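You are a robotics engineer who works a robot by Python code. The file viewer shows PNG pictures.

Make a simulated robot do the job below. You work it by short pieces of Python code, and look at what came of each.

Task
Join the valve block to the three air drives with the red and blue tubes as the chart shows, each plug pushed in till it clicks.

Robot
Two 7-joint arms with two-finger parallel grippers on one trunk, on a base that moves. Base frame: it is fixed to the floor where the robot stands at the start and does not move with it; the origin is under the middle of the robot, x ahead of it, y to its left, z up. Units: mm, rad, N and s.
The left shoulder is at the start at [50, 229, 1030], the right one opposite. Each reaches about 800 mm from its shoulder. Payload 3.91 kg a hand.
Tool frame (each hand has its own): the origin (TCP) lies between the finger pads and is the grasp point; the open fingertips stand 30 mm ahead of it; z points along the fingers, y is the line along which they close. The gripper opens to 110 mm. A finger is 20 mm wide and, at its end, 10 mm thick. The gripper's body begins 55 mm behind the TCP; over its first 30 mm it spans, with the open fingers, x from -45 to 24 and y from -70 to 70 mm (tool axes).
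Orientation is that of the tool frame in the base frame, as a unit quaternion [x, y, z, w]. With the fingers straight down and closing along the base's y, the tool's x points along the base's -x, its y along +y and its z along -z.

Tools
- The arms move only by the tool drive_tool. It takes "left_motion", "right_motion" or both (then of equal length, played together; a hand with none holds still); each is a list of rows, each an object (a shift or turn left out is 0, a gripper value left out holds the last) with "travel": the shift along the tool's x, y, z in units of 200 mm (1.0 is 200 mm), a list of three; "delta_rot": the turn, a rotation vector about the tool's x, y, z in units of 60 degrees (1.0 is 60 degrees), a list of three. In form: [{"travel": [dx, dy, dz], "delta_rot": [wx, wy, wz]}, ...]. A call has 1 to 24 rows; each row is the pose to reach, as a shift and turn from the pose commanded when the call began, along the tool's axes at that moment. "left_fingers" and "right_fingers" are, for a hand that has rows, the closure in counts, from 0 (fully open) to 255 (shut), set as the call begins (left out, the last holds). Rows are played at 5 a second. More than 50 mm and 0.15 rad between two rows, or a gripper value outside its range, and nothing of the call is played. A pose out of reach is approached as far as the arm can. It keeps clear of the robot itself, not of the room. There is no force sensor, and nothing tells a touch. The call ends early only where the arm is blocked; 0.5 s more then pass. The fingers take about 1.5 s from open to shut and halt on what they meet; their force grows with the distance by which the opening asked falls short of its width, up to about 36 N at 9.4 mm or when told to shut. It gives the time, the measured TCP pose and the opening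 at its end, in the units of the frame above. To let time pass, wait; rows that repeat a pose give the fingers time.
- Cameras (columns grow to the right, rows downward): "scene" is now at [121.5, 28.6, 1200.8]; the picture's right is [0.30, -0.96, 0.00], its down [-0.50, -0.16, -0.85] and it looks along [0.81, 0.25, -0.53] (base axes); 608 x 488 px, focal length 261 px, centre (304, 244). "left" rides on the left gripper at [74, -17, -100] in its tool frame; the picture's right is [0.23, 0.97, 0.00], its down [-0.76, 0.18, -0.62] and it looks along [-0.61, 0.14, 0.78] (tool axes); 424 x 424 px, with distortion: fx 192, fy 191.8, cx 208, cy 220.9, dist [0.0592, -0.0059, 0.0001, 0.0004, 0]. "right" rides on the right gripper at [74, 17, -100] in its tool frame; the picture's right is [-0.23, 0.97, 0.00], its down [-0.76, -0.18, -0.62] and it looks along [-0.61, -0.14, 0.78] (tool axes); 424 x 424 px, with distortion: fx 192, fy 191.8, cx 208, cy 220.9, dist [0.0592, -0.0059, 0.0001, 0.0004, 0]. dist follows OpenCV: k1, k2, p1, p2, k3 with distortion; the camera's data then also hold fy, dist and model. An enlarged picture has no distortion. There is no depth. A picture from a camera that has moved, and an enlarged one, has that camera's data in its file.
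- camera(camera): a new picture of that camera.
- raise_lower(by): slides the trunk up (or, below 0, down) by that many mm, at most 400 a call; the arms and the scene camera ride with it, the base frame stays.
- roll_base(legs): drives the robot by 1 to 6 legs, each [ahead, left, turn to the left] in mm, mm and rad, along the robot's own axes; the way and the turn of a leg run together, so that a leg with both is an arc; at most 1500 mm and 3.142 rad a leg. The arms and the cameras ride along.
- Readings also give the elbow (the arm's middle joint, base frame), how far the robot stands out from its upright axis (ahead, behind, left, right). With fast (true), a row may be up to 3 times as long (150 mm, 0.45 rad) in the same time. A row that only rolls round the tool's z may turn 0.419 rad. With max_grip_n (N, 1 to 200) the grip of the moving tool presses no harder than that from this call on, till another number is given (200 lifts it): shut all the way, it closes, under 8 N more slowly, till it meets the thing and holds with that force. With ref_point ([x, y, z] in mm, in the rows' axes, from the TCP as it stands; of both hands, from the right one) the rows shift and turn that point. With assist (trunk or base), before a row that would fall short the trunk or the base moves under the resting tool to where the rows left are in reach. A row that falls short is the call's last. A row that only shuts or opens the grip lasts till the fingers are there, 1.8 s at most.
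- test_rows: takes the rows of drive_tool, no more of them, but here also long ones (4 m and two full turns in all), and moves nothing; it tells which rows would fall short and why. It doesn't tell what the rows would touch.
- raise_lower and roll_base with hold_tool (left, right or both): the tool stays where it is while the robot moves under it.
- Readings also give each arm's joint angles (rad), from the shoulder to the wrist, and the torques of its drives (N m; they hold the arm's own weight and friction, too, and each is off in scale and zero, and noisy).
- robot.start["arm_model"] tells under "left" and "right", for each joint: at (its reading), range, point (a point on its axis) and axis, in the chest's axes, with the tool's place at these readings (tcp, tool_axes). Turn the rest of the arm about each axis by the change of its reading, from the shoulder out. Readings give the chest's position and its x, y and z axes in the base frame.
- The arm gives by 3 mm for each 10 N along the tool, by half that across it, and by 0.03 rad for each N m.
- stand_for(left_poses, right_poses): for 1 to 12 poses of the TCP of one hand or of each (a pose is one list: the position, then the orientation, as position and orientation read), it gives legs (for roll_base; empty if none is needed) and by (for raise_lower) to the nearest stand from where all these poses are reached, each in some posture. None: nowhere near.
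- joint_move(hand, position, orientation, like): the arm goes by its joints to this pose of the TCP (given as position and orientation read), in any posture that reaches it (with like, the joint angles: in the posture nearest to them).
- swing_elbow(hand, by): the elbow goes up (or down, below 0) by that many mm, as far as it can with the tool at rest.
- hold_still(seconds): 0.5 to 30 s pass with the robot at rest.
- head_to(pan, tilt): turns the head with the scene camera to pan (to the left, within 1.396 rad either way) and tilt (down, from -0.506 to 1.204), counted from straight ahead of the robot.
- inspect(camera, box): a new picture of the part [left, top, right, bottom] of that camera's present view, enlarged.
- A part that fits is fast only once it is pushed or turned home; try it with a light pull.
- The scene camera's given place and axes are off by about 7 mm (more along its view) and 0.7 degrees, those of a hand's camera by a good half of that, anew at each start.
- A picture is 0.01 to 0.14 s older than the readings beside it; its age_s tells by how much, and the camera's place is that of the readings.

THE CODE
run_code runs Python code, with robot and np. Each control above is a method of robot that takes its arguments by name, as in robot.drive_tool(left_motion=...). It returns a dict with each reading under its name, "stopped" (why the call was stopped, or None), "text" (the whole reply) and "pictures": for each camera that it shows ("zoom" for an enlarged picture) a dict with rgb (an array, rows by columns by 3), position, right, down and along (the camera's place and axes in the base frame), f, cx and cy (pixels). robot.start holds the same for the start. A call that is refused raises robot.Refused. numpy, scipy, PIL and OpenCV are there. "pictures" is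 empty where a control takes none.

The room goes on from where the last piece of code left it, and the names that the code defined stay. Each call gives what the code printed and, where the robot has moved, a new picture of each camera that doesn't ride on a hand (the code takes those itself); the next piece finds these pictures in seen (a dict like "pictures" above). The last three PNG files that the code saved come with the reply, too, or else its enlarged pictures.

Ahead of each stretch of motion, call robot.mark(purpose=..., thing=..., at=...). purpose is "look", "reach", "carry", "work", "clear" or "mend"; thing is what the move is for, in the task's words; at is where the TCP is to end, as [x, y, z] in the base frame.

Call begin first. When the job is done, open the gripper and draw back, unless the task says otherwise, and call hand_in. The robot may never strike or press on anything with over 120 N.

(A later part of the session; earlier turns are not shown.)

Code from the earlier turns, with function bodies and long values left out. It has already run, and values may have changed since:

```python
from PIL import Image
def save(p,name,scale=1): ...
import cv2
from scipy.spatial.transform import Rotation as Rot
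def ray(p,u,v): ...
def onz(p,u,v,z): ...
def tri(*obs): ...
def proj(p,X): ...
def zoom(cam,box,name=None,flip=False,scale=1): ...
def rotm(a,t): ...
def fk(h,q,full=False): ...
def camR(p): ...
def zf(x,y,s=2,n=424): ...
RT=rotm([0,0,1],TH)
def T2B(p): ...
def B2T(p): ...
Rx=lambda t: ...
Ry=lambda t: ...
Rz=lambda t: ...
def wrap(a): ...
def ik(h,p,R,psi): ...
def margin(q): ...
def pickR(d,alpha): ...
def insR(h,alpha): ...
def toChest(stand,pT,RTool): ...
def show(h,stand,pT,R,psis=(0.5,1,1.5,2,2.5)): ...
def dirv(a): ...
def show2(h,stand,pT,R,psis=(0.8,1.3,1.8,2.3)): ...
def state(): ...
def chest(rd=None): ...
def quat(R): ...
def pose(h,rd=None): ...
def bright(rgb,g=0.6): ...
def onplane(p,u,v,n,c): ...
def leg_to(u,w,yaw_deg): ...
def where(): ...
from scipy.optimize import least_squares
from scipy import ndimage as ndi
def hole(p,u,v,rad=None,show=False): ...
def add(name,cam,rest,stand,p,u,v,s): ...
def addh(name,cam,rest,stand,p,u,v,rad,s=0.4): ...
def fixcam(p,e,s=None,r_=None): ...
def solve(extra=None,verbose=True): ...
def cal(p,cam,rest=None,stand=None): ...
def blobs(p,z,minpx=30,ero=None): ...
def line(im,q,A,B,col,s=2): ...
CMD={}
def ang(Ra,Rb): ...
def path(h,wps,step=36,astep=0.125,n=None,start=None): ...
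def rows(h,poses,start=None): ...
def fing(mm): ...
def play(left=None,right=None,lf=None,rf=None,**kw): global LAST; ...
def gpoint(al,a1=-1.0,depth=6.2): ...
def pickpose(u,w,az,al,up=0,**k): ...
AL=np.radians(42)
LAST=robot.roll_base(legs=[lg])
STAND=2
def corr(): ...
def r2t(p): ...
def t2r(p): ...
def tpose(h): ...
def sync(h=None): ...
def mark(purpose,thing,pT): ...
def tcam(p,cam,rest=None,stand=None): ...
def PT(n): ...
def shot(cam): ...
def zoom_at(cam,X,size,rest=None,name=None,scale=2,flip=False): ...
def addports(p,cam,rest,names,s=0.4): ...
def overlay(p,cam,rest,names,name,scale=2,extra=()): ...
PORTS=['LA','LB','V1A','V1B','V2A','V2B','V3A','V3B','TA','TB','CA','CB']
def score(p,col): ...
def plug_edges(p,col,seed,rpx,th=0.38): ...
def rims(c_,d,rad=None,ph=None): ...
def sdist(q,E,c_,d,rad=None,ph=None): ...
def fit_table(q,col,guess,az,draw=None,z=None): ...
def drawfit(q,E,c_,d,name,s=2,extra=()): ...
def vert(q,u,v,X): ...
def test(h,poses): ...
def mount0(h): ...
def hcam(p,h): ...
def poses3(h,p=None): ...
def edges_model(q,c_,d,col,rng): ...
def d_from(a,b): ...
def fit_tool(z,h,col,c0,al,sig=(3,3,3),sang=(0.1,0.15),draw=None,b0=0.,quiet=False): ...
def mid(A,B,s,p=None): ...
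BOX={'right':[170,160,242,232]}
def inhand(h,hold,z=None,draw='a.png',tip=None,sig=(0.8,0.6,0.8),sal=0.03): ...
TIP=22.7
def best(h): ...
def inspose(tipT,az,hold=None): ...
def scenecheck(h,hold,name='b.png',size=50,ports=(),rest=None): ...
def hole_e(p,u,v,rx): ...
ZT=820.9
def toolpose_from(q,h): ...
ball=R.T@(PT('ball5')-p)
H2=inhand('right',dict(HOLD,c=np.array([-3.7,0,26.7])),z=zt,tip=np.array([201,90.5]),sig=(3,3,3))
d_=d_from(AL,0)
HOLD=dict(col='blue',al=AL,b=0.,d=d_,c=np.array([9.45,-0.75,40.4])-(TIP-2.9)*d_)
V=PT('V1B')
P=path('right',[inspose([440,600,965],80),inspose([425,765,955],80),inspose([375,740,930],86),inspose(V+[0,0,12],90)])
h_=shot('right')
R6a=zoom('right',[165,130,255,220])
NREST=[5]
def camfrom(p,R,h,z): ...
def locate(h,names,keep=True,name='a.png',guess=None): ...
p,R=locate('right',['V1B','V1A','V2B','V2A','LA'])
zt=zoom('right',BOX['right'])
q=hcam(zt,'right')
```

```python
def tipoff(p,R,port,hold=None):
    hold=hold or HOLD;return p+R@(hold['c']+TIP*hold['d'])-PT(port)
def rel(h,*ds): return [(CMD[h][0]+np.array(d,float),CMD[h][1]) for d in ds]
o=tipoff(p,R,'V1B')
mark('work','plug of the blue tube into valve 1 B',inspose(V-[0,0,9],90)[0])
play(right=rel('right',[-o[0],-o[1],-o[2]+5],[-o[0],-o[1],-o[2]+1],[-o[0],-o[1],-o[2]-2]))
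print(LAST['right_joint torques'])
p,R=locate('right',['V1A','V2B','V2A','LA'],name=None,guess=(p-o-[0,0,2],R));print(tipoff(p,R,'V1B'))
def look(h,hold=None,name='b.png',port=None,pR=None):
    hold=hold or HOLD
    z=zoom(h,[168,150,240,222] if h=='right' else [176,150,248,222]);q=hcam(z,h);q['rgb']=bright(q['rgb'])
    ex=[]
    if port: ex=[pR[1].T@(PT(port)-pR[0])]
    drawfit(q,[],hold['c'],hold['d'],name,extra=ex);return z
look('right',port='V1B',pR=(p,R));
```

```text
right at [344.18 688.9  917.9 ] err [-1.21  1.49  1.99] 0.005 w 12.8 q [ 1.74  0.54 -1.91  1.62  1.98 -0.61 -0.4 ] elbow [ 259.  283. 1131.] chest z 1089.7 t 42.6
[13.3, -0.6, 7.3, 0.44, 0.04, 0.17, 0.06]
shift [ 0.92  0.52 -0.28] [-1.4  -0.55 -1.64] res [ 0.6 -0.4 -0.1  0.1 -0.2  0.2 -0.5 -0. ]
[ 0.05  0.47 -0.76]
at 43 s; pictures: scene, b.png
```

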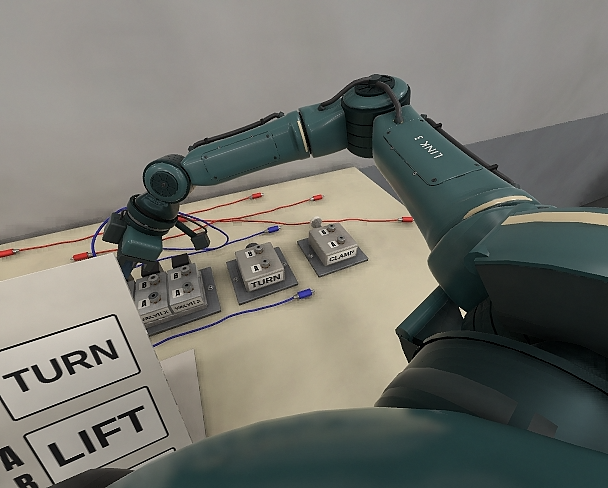

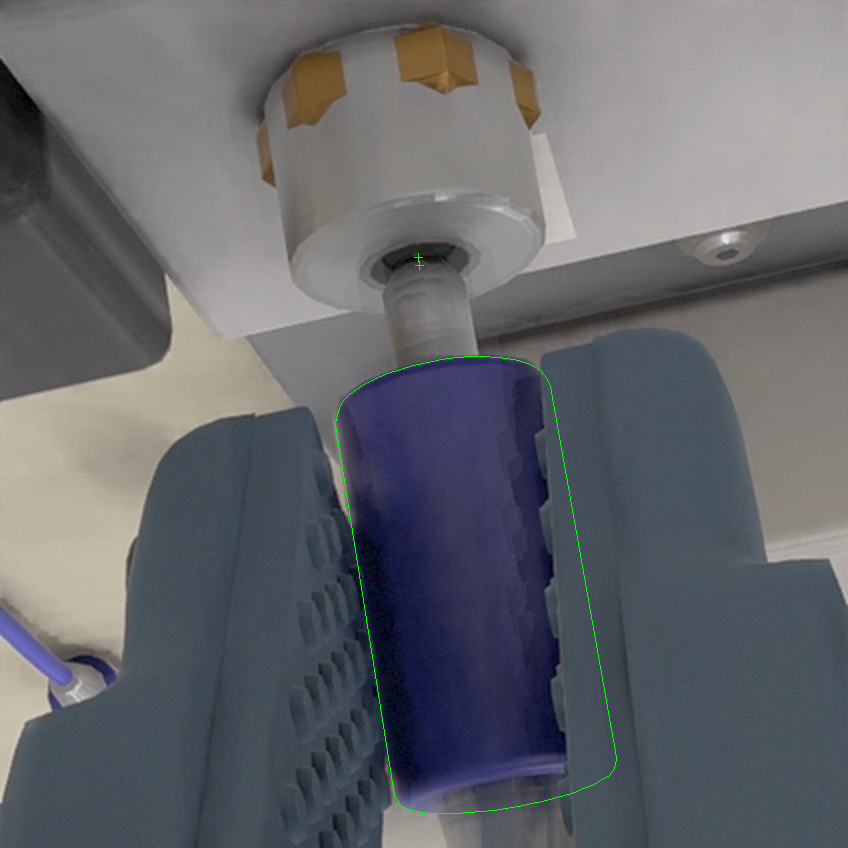

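```python
play(right=rel('right',[0,-.4,-4],[0,-.4,-8],[0,-.4,-11.5]))
print(LAST['right_joint torques'])
p,R=locate('right',['V1A','V2B','V2A','LA'],name=None,guess=(p-[0,0,9],R));print(tipoff(p,R,'V1B'))
look('right',port='V1B',pR=(p,R));
```

```text
right at [343.67 687.95 912.  ] err [-1.72  0.95  7.59] 0.013 w 12.8 q [ 1.73  0.55 -1.91  1.63  1.97 -0.59 -0.41] elbow [ 256.  280. 1128.] chest z 1089.6 t 43.4
[9.08, -1.56, 3.37, 0.94, -0.26, -0.86, 0.04]
LA rejected [21.8  13.41] [12.03  2.11]
shift [1.8  1.28 0.02] [ 0.13  0.43 -0.86] res [-0.2 -0.   0.1 -0.4 -0.1  0.4]
[-0.    0.55 -5.93]
at 43 s; pictures: scene, b.png
```

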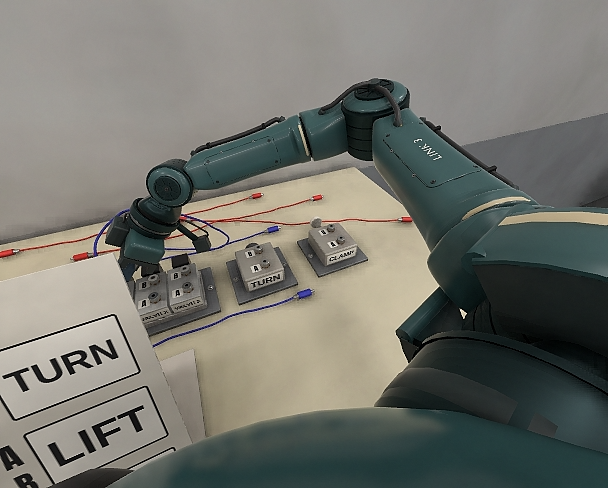

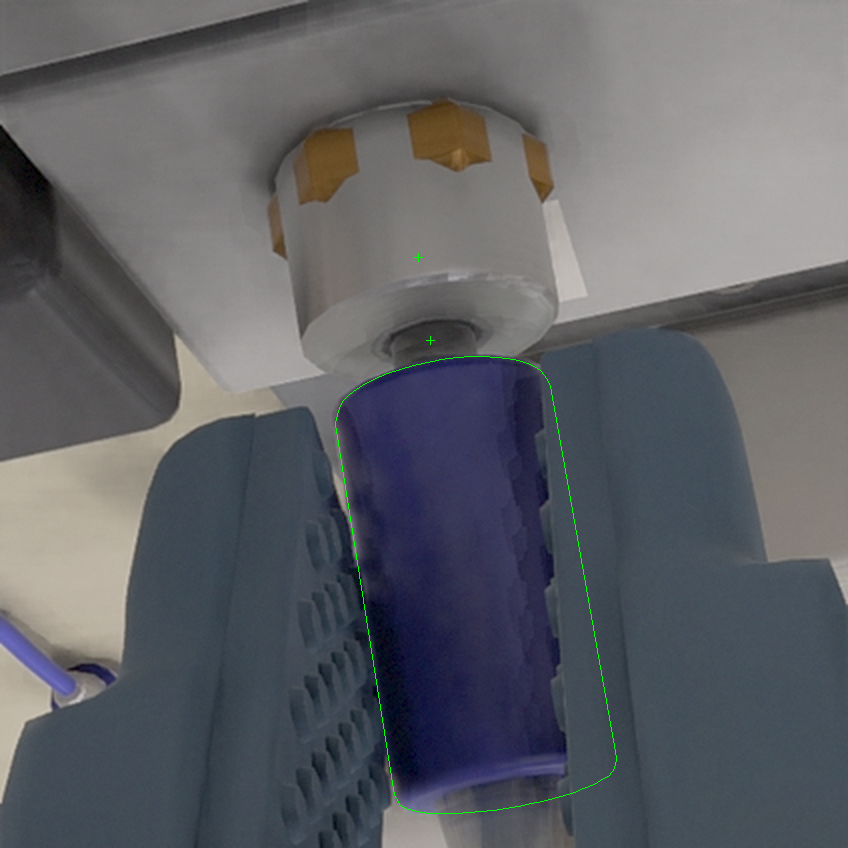

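```python
def force(h,t0):
    q=np.array(LAST[h+'_joint angles']);t,R,P_,A_=fk(h,q,True);X=t+R@HOLD['c']
    J=np.cross(A_,(X-P_)/1000);dt=np.array(LAST[h+'_joint torques'])-t0;w_=1/np.array([.5,.5,.4,.4,.15,.15,.15])
    F=-np.linalg.lstsq(J*w_[:,None],dt*w_,rcond=None)[0];return RT.T@chest()[1]@F
T0=np.array([13.3,-0.6,7.3,0.44,0.04,0.17,0.06]);print(force('right',T0))
play(right=rel('right',[0,-.3,-3],[0,-.5,-6]));print(force('right',T0))
p,R=locate('right',['V1A','V2B','V2A'],name=None,keep=False,guess=(p-[0,0,2],R));print(tipoff(p,R,'V1B'))
look('right',port='V1B',pR=(p,R));
```

```text
[-0.3  -1.75  9.44]
right at [343.91 686.61 908.3 ] err [-1.48  0.11  9.89] 0.019 w 12.8 q [ 1.71  0.55 -1.91  1.62  1.96 -0.58 -0.41] elbow [ 259.  281. 1124.] chest z 1089.6 t 44.1
[-0.5  -1.51 12.61]
shift [1.53 1.59 0.1 ] [ 0.5   0.19 -0.39] res [-0.   0.1  0.2 -0.3 -0.3  0.2]
[  0.03   0.51 -10.23]
at 44 s; pictures: scene, b.png
```

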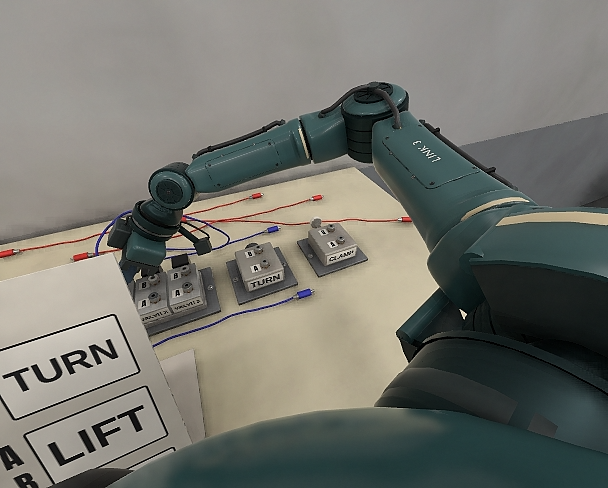

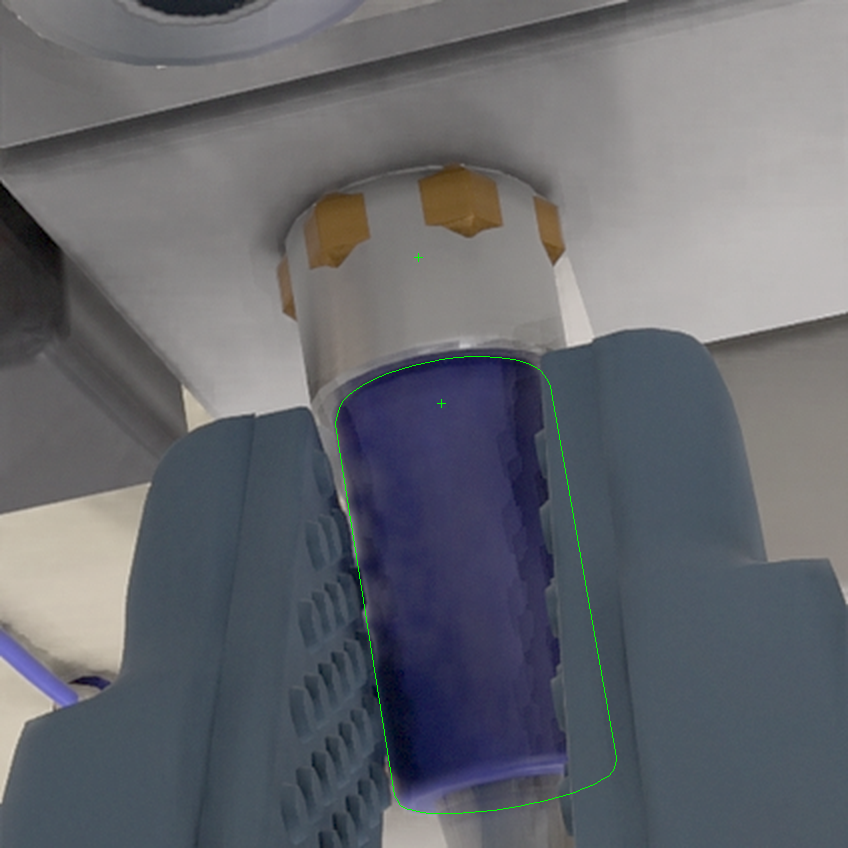

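```python
mark('work','light pull on the plug in valve 1 B',CMD['right'][0]+[0,0,13])
play(right=rel('right',[0,.5,7],[0,.9,13.5]));print(force('right',T0))
p,R=locate('right',['V1A','V2B','V2A'],name=None,keep=False,guess=(p,R));print(tipoff(p,R,'V1B'))
look('right',port='V1B',pR=(p,R));
```

```text
right at [345.47 687.84 909.9 ] err [ 0.08  0.43 -2.01] 0.005 w 12.8 q [ 1.72  0.54 -1.9   1.62  1.96 -0.61 -0.39] elbow [ 261.  284. 1124.] chest z 1089.4 t 44.8
[ 2.17  3.51 -7.73]
shift [ 0.31  1.27 -0.57] [ 0.61  0.39 -0.33] res [ 0.1  0.1  0.3 -0.3 -0.4  0.2]
[ -0.02   0.29 -10.09]
at 45 s; pictures: scene, b.png
```

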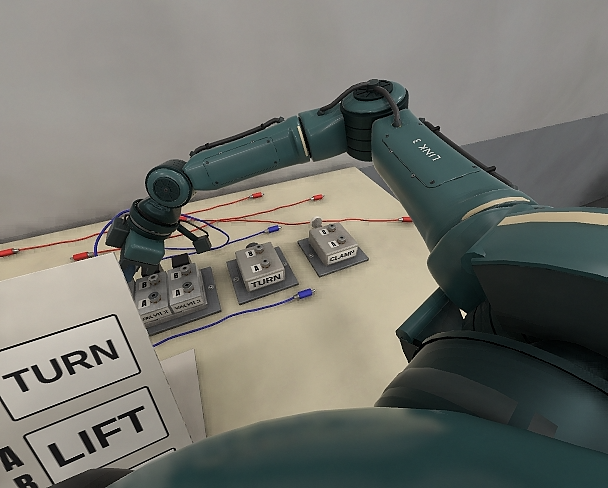

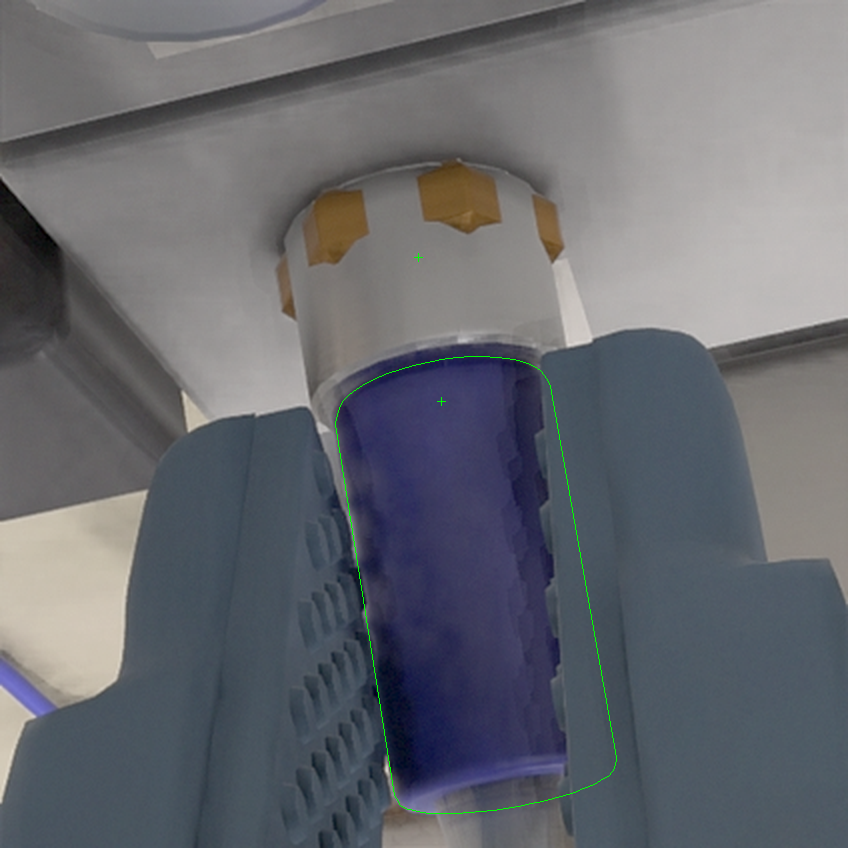

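```python
A=CMD['right'];back=-A[1][:,2]
mark('clear','plug in valve 1 B',A[0]+back*45)
play(right=[(A[0]-[0,0,2],A[1])]*2+[(A[0]-[0,0,2]+back*k,A[1]) for k in(4,20,45)],rf=32)
A=CMD['right'];g=pickpose(344.8,55.5,-110,AL,up=45)
P=path('right',[(A[0]+[-25,-70,45],A[1]),mid(A,g,0.35,[290,400,1030]),mid(A,g,0.85,[325,170,985]),g]);print(len(P))
if test('right',P):
    mark('reach','right plug of the first red tube',pickpose(344.8,55.5,-110,AL)[0]);play(right=P)
    z2=zoom_at('scene',[450,560,880],260,name='b.png');z=zoom_at('right',[344.8,55.5,ZT+7],72)
    p,R=best('right');c_,d_=fit_tool(z,'right','red',R.T@(np.array([344.8,55.5,ZT+7])-p),AL,draw='a.png');print(p+R@c_,R@d_)
```

```text
right at [344.89 656.49 944.4 ] err [-0.5  -0.8   1.05] 0.005 w 32.0 q [ 1.78  0.65 -1.87  1.7   2.   -0.68 -0.42] elbow [ 247.  251. 1140.] chest z 1093.0 t 46.3
20
right at [349.65  71.1  893.  ] err [-0.83  0.   -1.21] 0.006 w 32.0 q [ 1.95  1.28 -2.27  1.52  1.15 -1.87 -0.74] elbow [ 135.   91. 1116.] chest z 1089.5 t 50.8
in tool c [-38.63   0.56  53.47] lean 43.8 side 3.8 tip [-22.94   2.08  69.8 ] n 200 med|e| 0.19 bias 0.05
[344.39  58.17 828.87] [-0.41 -0.91  0.03]
at 51 s; pictures: scene, b.png, a.png
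```

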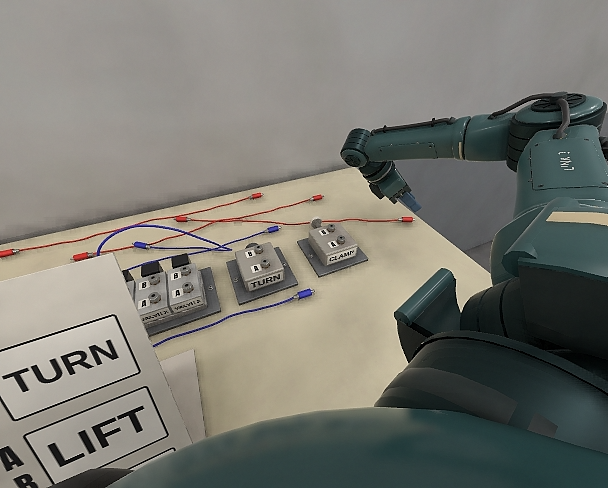

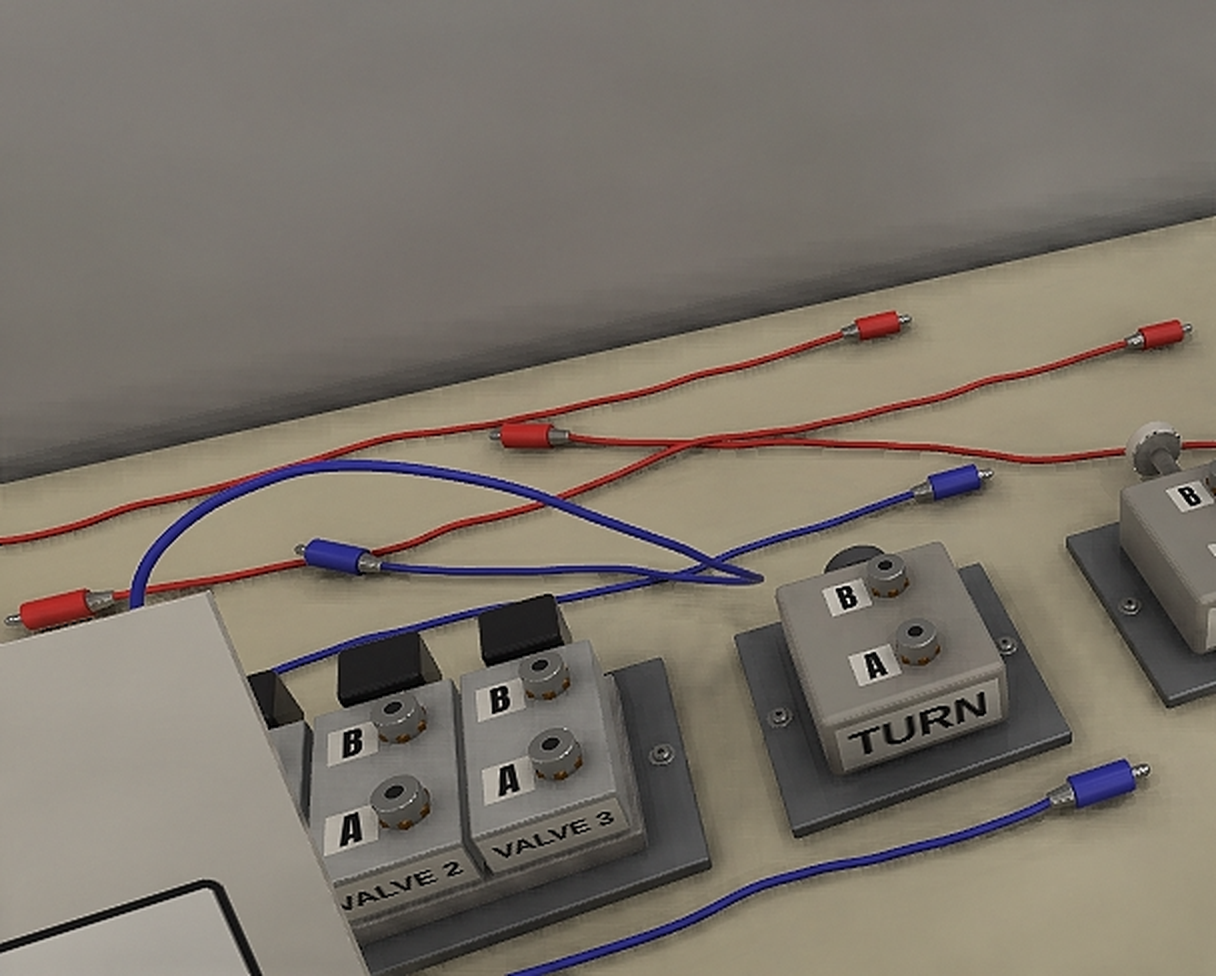

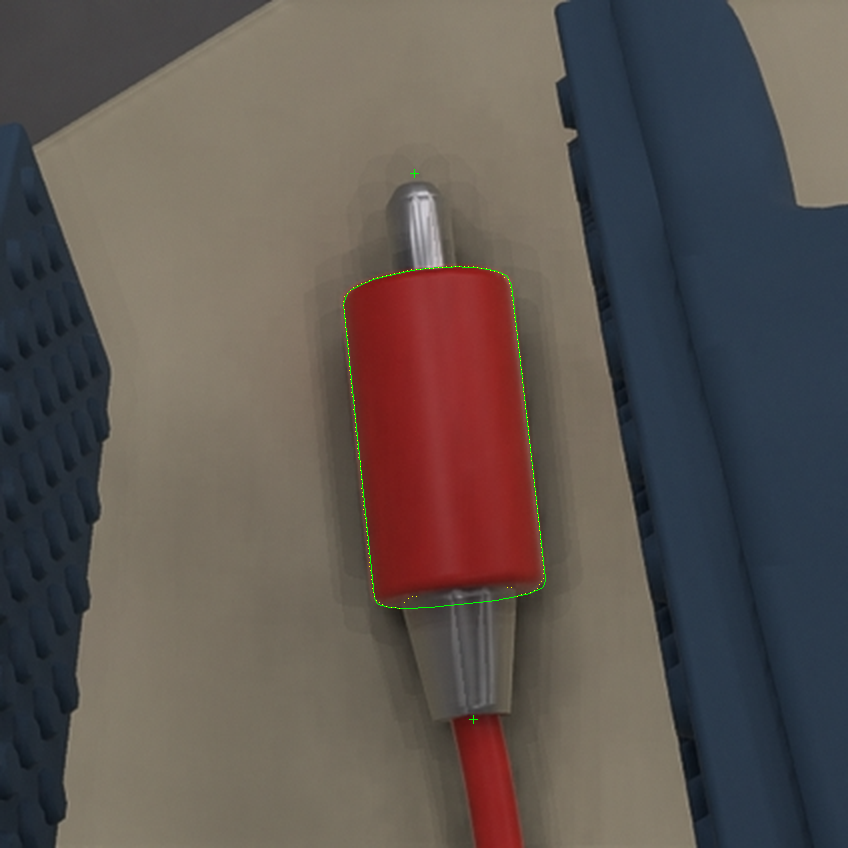

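```python
solve();print(PT('V1B'),PT('b2tip'),PT('pCfl'))
ZT=PT('pCfl')[2]-7.45
p_,R_=toolpose_from(tcam(zt,'right','R5'),'right');print('ball',R_.T@(PT('ball5')-p_),'ZT',ZT)
def see_plug(h,col,guess,az,draw='a.png'):
    g=np.array([guess[0],guess[1],ZT+7]);z=zoom_at(h,g,72);p,R=best(h);d0=R.T@dirv(az)
    c_,d_=fit_tool(z,h,col,R.T@(g-p),np.arctan2(d0[0],d0[2]),sig=(6,6,6),b0=np.arcsin(d0[1]),draw=draw,sang=(0.06,0.3))
    X=p+R@c_;o=p+R@hcam(z,h)['position'];zz=0.7*(ZT+7)+0.3*X[2] if abs(X[2]-ZT-7)<2.5 else X[2];Xc=o+(X-o)*(zz-o[2])/(X[2]-o[2]);D=R@d_
    a=np.degrees(np.arctan2(D[1],D[0]));print('plug at',X,'->',Xc,'az %.1f pitch %.1f'%(a,np.degrees(np.arcsin(D[2]))))
    return Xc,a,p-CMD[h][0]
X,az,off=see_plug('right','red',(344.4,58),-114);print(off)
```

```text
rms 0.34251908866535746 bad []
scene [-3.22 -2.18 -4.13] [0.28 0.08 0.55]
left [ 1.66 -1.81 -6.22] [ 0.15  0.01 -0.07]
right [-1.4  -0.19  4.54] [0.28 0.31 0.35]
{0: [1.2, -0.3, -0.8], 1: [-0.0, 0.0, 0.0], 2: [-0.6, -0.2, 0.7]}
[345.79 708.97 878.82] [446.24 106.06 827.76] [264.9  353.76 828.2 ]
ball [ 253.85  -95.15 -259.68] ZT 820.7530935252935
in tool c [-38.65   0.1   53.61] lean 43.8 side 3.8 tip [-22.98   1.61  69.96] n 203 med|e| 0.19 bias 0.03
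plug at [344.89  58.08 828.76] -> [344.9   57.93 828.05] az -113.9 pitch 1.5
[-0.55 -0.27 -0.8 ]
at 51 s; pictures: a.png
```

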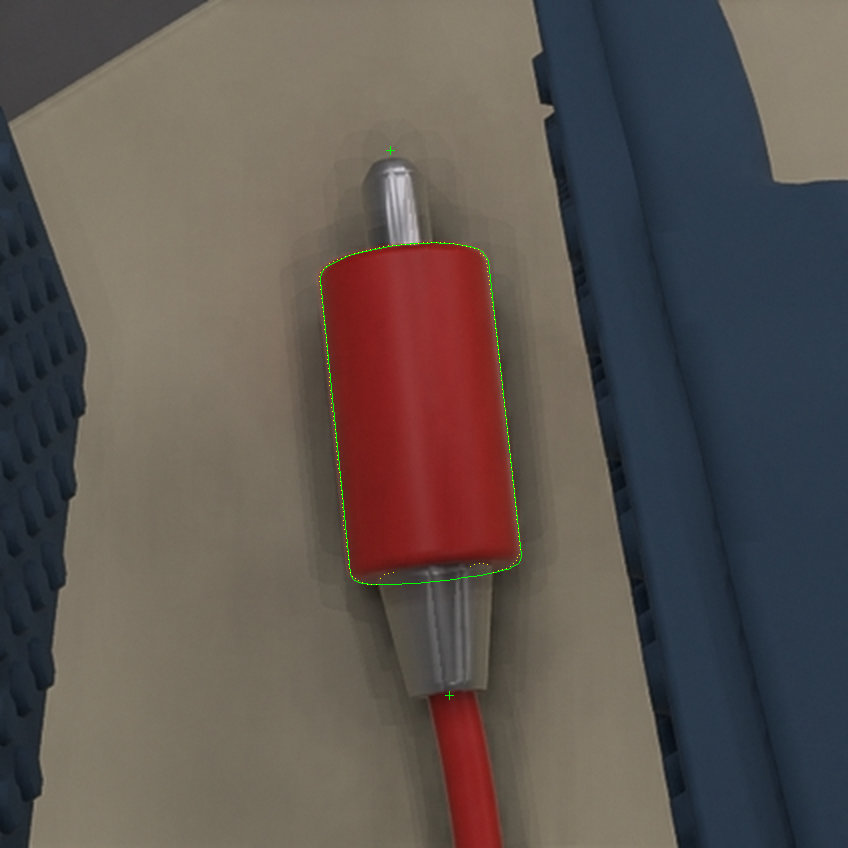

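```python
YB={'right':-1.0,'left':0.}
def grasp(h,col,X,az,off,al=None,gaz=None,a1=-1.5,depth=6.6):
    global HOLD
    al=al or AL;R=pickR(dirv(az if gaz is None else gaz),al);gp=gpoint(al,a1,depth)+[0,YB[h],0]
    g=(X-R@gp-off*[1,1,0.5],R)
    P=path(h,[(g[0]+[0,0,14],R),g],step=18)
    if not test(h,P): return None
    play(**{h:P})
    z=zoom(h,[160,150,250,240] if h=='right' else [166,150,256,240]);d0=R.T@dirv(az)
    c_,d_=fit_tool(z,h,col,gp,np.arctan2(d0[0],d0[2]),b0=np.arcsin(d0[1]),sang=(0.04,0.2),draw='a.png')
    nh=np.array([np.cos(al),0,-np.sin(al)]);ah=np.array([np.sin(al),0,np.cos(al)])
    print('depth %.1f a1 %.1f'%((c_-[-10,0,30])@nh,-(c_-[-10,0,30])@ah))
    HOLD=dict(col=col,c=c_*[1,0,1]+[0,YB[h],0],al=al,b=0.,d=d_from(al,0));return c_,gp
def close(h):
    play(**{h:[CMD[h]]*3,h[0]+'f':0})
res=grasp('right','red',X,az,off)
if res is not None and np.linalg.norm(res[0]-res[1])<2.5:
    close('right');H2=inhand('right',dict(HOLD),draw='b.png')
```

```text
right at [350.54  74.49 848.3 ] err [-0.93  0.25 -1.06] 0.005 w 32.0 q [ 1.81  1.21 -2.27  1.43  1.22 -1.78 -0.64] elbow [ 157.  104. 1103.] chest z 1089.5 t 52.0
in tool c [-3.35 -1.52 27.01] lean 41.9 side -0.3 tip [11.82 -1.65 43.91] n 186 med|e| 0.17 bias 0.02
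depth 6.9 a1 -2.2
right at [349.78  73.17 850.3 ] err [-1.69 -1.07  0.94] 0.003 w 12.4 q [ 1.81  1.21 -2.27  1.43  1.22 -1.78 -0.64] elbow [ 157.  104. 1103.] chest z 1089.5 t 53.1
in hand c [-2.8  -0.99 26.93] lean 41.6 side 0.5 tip [12.26 -0.8  43.91] n 104 med 0.28 depth 7.4 a1 -2.5
at 53 s; pictures: scene, a.png, b.png
```

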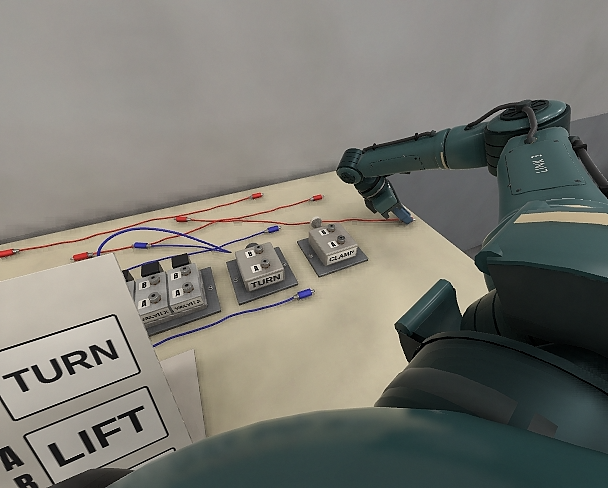

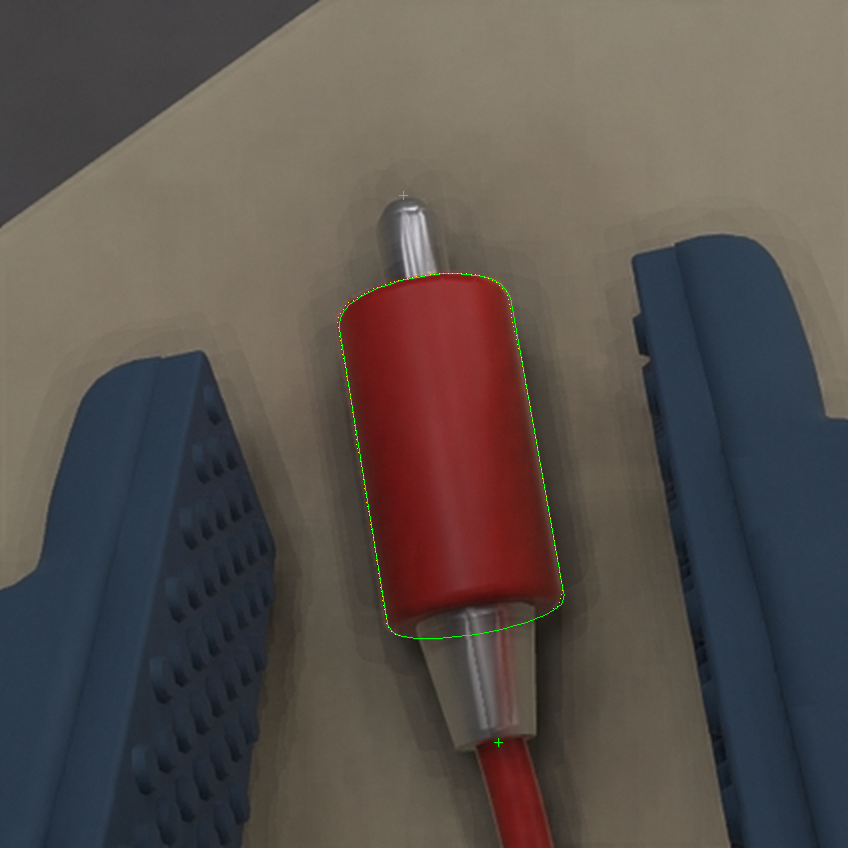

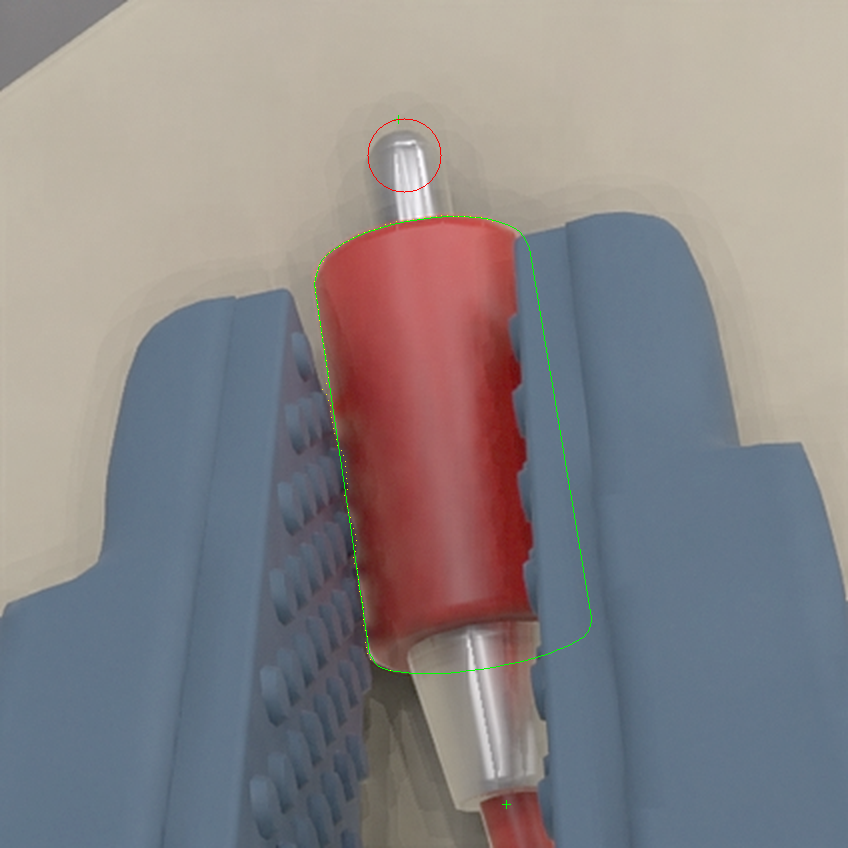

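```python
HOLD=dict(H2,c=(H2['c']+HOLD['c'])/2,al=AL,b=0.,d=d_from(AL,0));HOLD['c']=H2['c'].copy()
V=PT('V1A');A=CMD['right'];B=inspose([420,330,990],80)
P=path('right',[(A[0]+[3,6,40],A[1]),mid(A,B,0.5,[385,185,990]),B,inspose([430,580,1025],78),inspose([400,715,1020],75),inspose([315,715,990],72),inspose(V+[0,0,45],70),inspose(V+[0,0,12],70)],step=40,astep=.135);print(len(P))
if test('right',P[:24]):
    mark('carry','first red tube to valve 1 A',inspose(V-[0,0,10],70)[0]);play(right=P)
    z2=zoom_at('scene',[450,560,880],260,name='c.png')
    p,R=locate('right',['V1A','V2A','V2B','LA','LB']);print(tipoff(p,R,'V1A'),R@HOLD['d']);look('right',port='V1A',pR=(p,R))
```

```text
29
right at [292.9  691.86 934.2 ] err [-1.16  1.73  2.52] 0.002 w 12.4 q [ 2.05  0.44 -2.18  1.95  1.26 -0.45  0.85] elbow [ 239.  305. 1214.] chest z 1089.8 t 59.9
LB rejected [24.93 21.96] [11.39  2.81]
shift [ 0.02  0.53 -0.15] [ 0.39 -0.18 -0.27] res [-0.   0.  -0.1 -0.1  0.2  0.1 -0.1  0. ]
[-0.14  2.1  13.67] [ 0.  0. -1.]
at 60 s; pictures: scene, c.png, a.png, b.png
```

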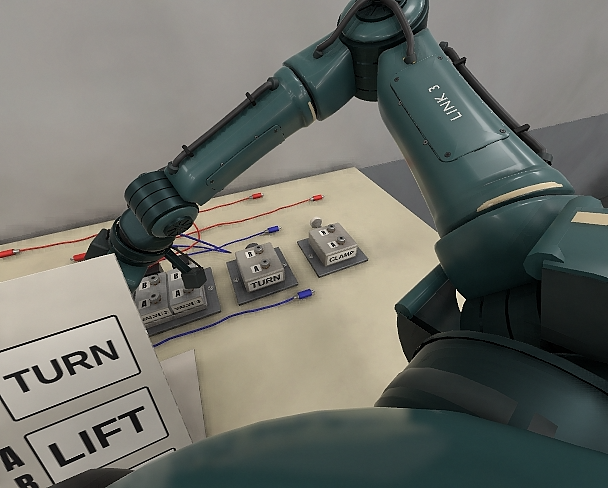

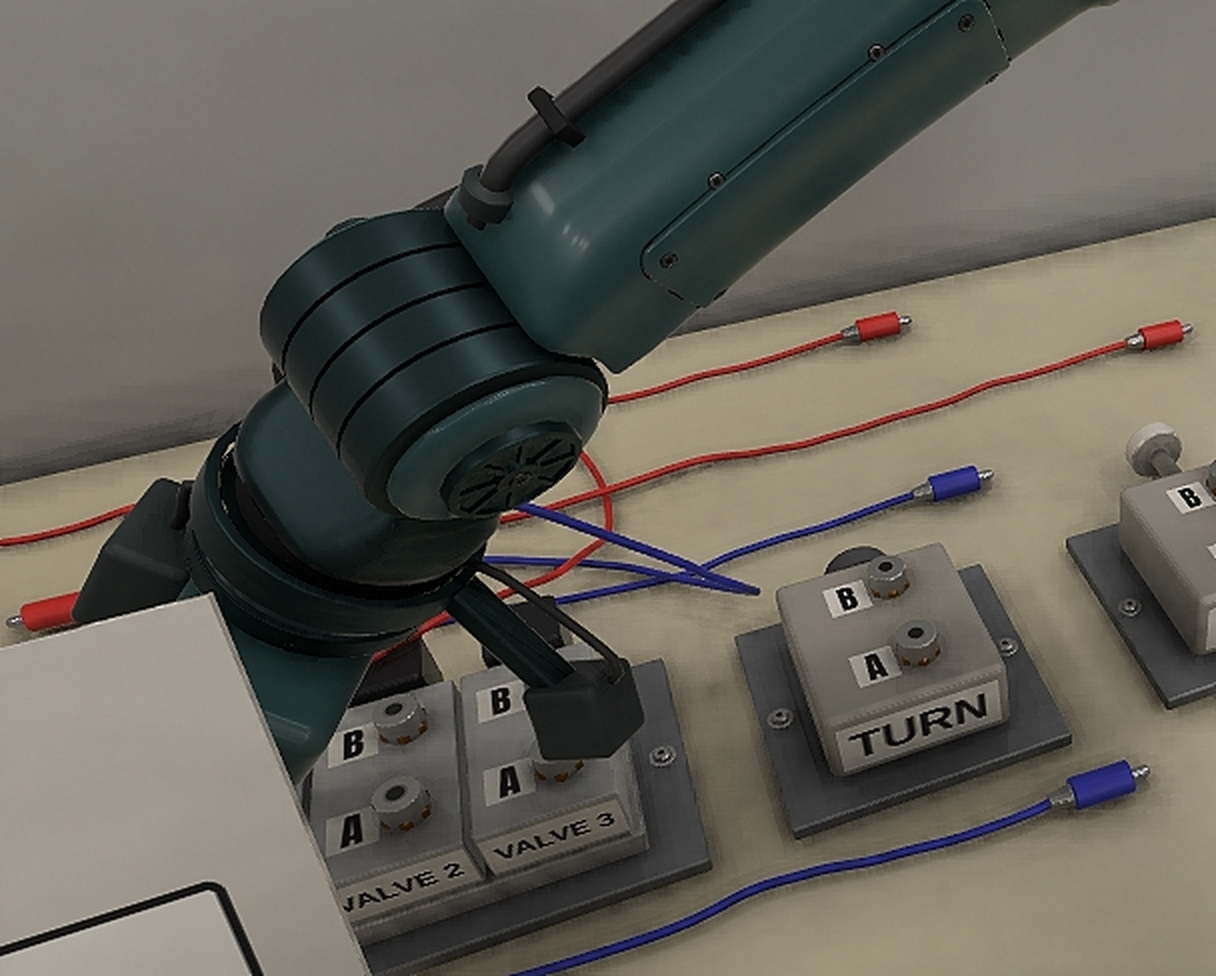

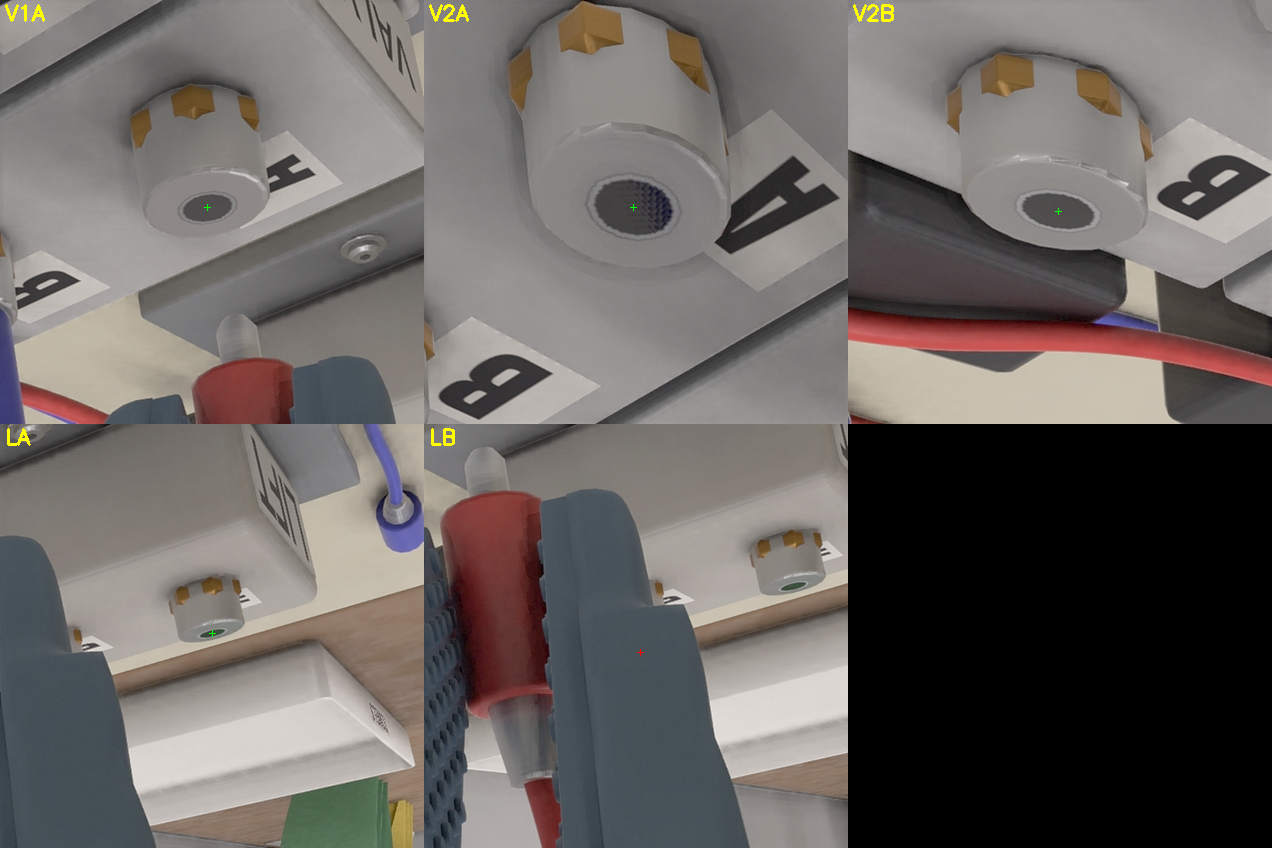

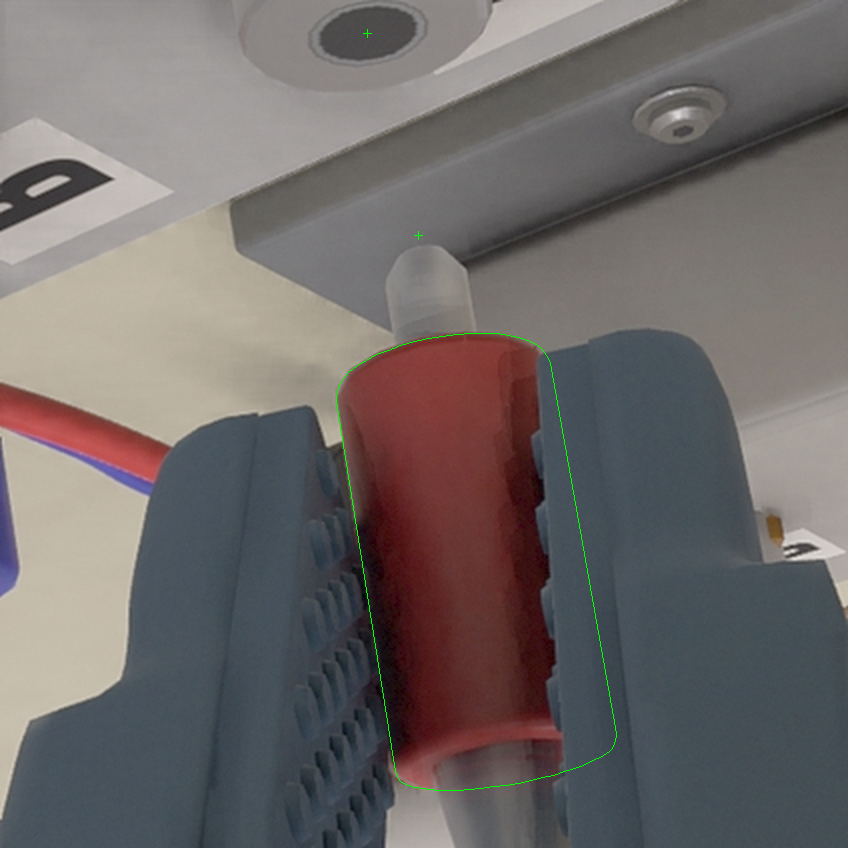

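```python
zt=zoom('right',BOX['right'])
for al_ in(38,40,42,44):
    H=inhand('right',dict(HOLD,al=np.radians(al_)),z=zt,sig=(3,3,3),sal=0.001,draw=None);print('   ->',tipoff(p,R,'V1A',H),proj(hcam(zt,'right'),[H['c']+22.7*H['d'],H['c']-23*H['d']]).ravel()*2)
H=inhand('right',HOLD,z=zt,sig=(3,3,3),sal=0.1,draw='a.png')
```

```text
in hand c [-3.08 -1.29 27.6 ] lean 38.0 side 0.3 tip [10.89 -1.18 45.48] n 80 med 0.29 depth 6.9 a1 -2.4
   -> [ 0.81  4.14 13.42] [398.21 129.82 500.57 798.03]
in hand c [-3.11 -1.28 27.63] lean 40.0 side 0.6 tip [11.48 -1.06 45.02] n 82 med 0.30 depth 6.8 a1 -2.6
   -> [ 0.44  3.48 13.37] [397.81 124.13 501.1  800.44]
in hand c [-3.11 -1.27 27.67] lean 42.0 side 0.9 tip [12.07 -0.93 44.53] n 82 med 0.38 depth 6.7 a1 -2.9
   -> [ 0.06  2.81 13.33] [397.39 118.47 501.22 802.14]
in hand c [-3.11 -1.29 27.74] lean 44.0 side 1.2 tip [12.66 -0.82 44.07] n 83 med 0.51 depth 6.5 a1 -3.2
   -> [-0.3   2.15 13.29] [396.8  112.82 500.55 802.96]
in hand c [-3.1  -1.28 27.62] lean 39.7 side 0.5 tip [11.39 -1.07 45.09] n 81 med 0.32 depth 6.8 a1 -2.6
at 60 s; pictures: a.png
```

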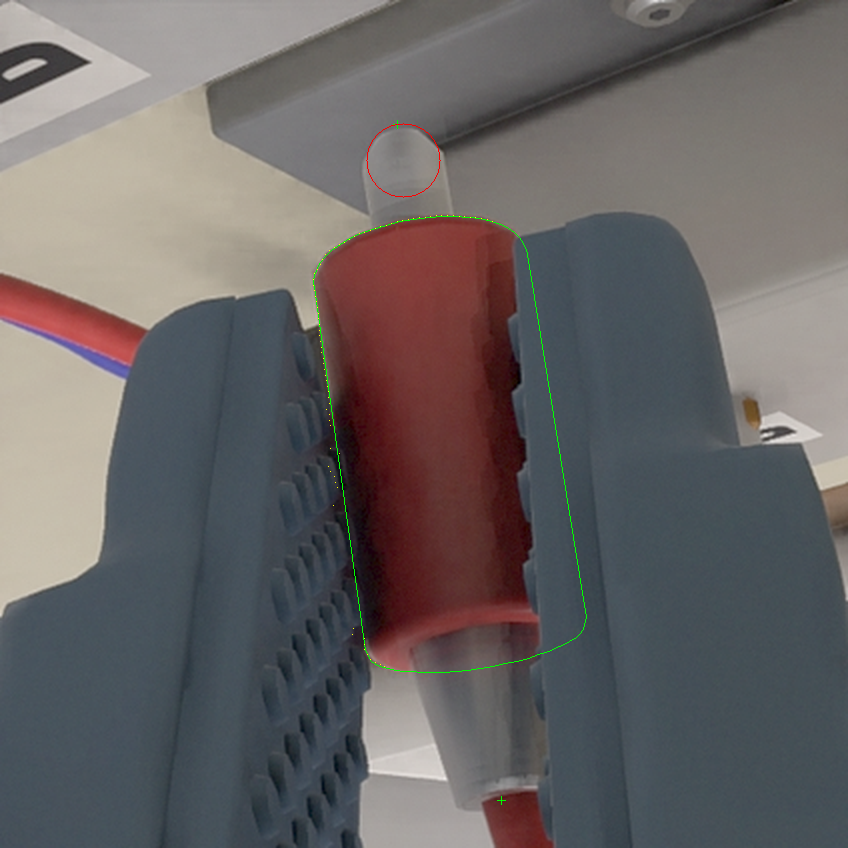

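```python
HOLD=inhand('right',dict(HOLD,al=np.radians(38.3)),z=zt,sig=(3,3,3),sal=0.001,draw=None)
def enter(h,port,az,p,R,dz=-2.0):
    """command so that the measured pose error is taken out"""
    ep=p-CMD[h][0];eR=R@CMD[h][1].T;out=[]
    for k in(6,2,dz):
        a,b=inspose(PT(port)+[0,0,k],az);out.append((a-ep,eR.T@b))
    mark('work','plug of the %s tube into %s'%(HOLD['col'],PNAME[port]),inspose(PT(port)-[0,0,10],az)[0])
    play(**{h:out});return inspose(PT(port)+[0,0,dz+1],az)
PNAME={n:dict(L='LIFT',T='TURN',C='CLAMP').get(n[0],'valve '+n[1])+' '+n[-1] for n in PORTS}
gs=enter('right','V1A',70,p,R);T0=np.array(LAST['right_joint torques'])
p,R=locate('right',['V2A','V2B','LA'],name=None,guess=gs);print(tipoff(p,R,'V1A'),R@HOLD['d']);look('right',port='V1A',pR=(p,R));
```

```text
in hand c [-3.1  -1.3  27.63] lean 38.3 side 0.3 tip [10.97 -1.17 45.45] n 79 med 0.29 depth 6.9 a1 -2.4
right at [294.   689.21 919.9 ] err [-0.03  0.45  2.23] 0.007 w 12.4 q [ 2.02  0.42 -2.16  1.93  1.33 -0.5   0.77] elbow [ 240.  310. 1203.] chest z 1089.5 t 60.9
shift [-0.03  1.45  0.21] [ 0.39 -0.24  0.02] res [-0.2 -0.1  0.3  0.1 -0.1  0. ]
[-0.18 -0.12 -1.47] [ 0.  0. -1.]
at 61 s; pictures: scene, b.png
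```

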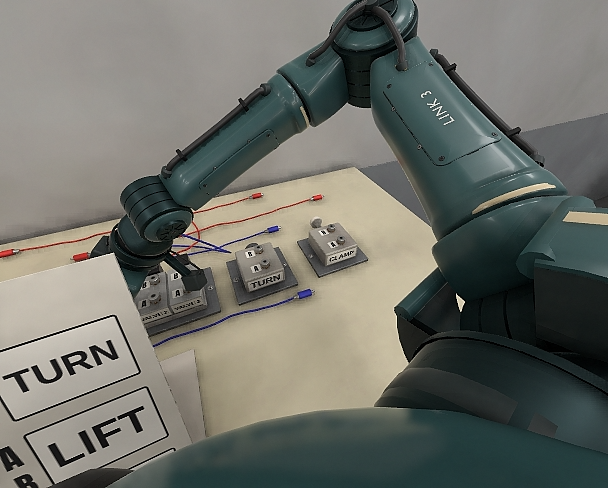

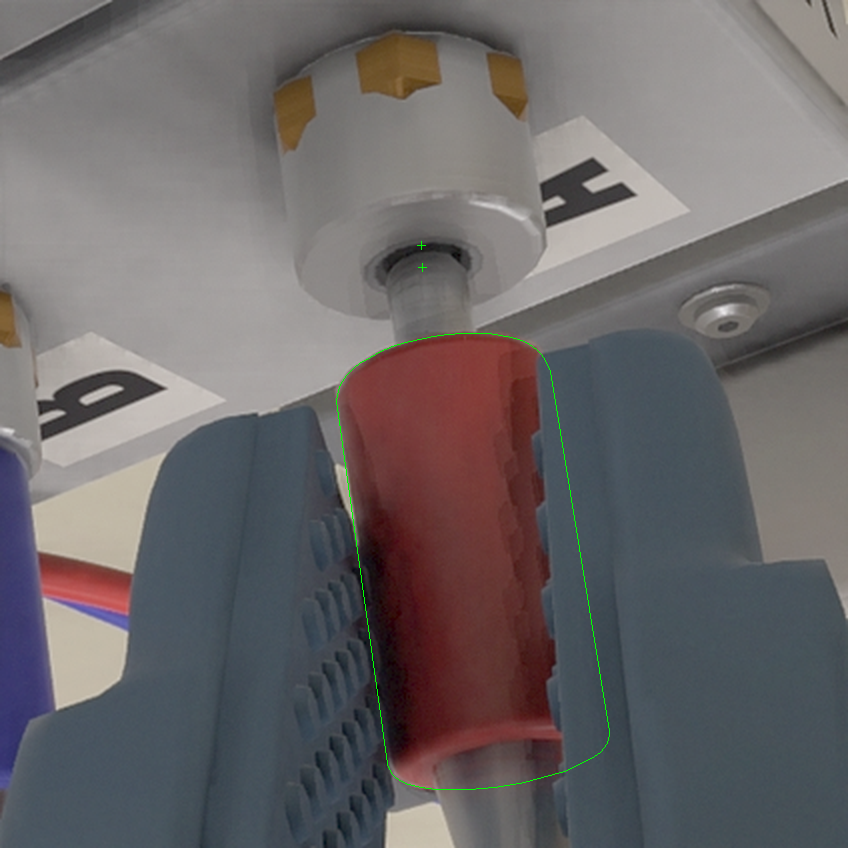

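```python
def press(h,port,refs,p,R,extra=11.0):
    global T0
    T0=np.array(LAST[h+'_joint torques']);o=tipoff(p,R,port);D=10.1+o[2]+extra
    play(**{h:rel(h,*[[0,0,-D*k] for k in(.25,.5,.75,1)])});F=force(h,T0)
    p,R=locate(h,refs,name=None,keep=False,guess=(p-[0,0,10+o[2]],R));o=tipoff(p,R,port);print('pressed',o,'F',F);look(h,port=port,pR=(p,R),name='a.png')
    return p,R,o,extra
def pull(h,port,refs,p,R,extra):
    mark('work','light pull on the plug in '+PNAME[port],CMD[h][0]+[0,0,extra+4])
    play(**{h:rel(h,[0,0,extra*.7],[0,0,extra+4.5])});F=force(h,T0)
    p,R=locate(h,refs,name=None,keep=False,guess=(p,R));o=tipoff(p,R,port);print('pulled',o,'F',F);look(h,port=port,pR=(p,R),name='b.png')
    return p,R,o
p,R,o,ex=press('right','V1A',['V2A','V2B','LA'],p,R)
if o[2]<-9.3: p,R,o=pull('right','V1A',['V2A','V2B','LA'],p,R,ex)
```

```text
right at [293.66 688.85 910.7 ] err [-0.38  0.09 12.66] 0.026 w 12.4 q [ 1.98  0.43 -2.16  1.93  1.24 -0.49  0.82] elbow [ 246.  308. 1194.] chest z 1090.2 t 62.0
shift [-0.02  1.15  0.27] [ 0.06 -0.6  -0.24] res [-0.1 -0.2  0.3  0.3 -0.1  0. ]
pressed [  0.05   0.12 -10.23] F [ 0.2  -0.22 17.36]
right at [294.08 690.72 911.9 ] err [ 0.04  1.96 -1.64] 0.001 w 12.4 q [ 2.    0.42 -2.16  1.92  1.32 -0.5   0.77] elbow [ 243.  311. 1200.] chest z 1088.9 t 62.6
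shift [-0.21  1.   -0.55] [ 0.2  -0.17 -0.03] res [-0.2 -0.2  0.3  0.1 -0.1  0. ]
pulled [ -0.07  -0.1  -10.09] F [ 0.07  3.45 -6.23]
at 63 s; pictures: scene, a.png, b.png
```

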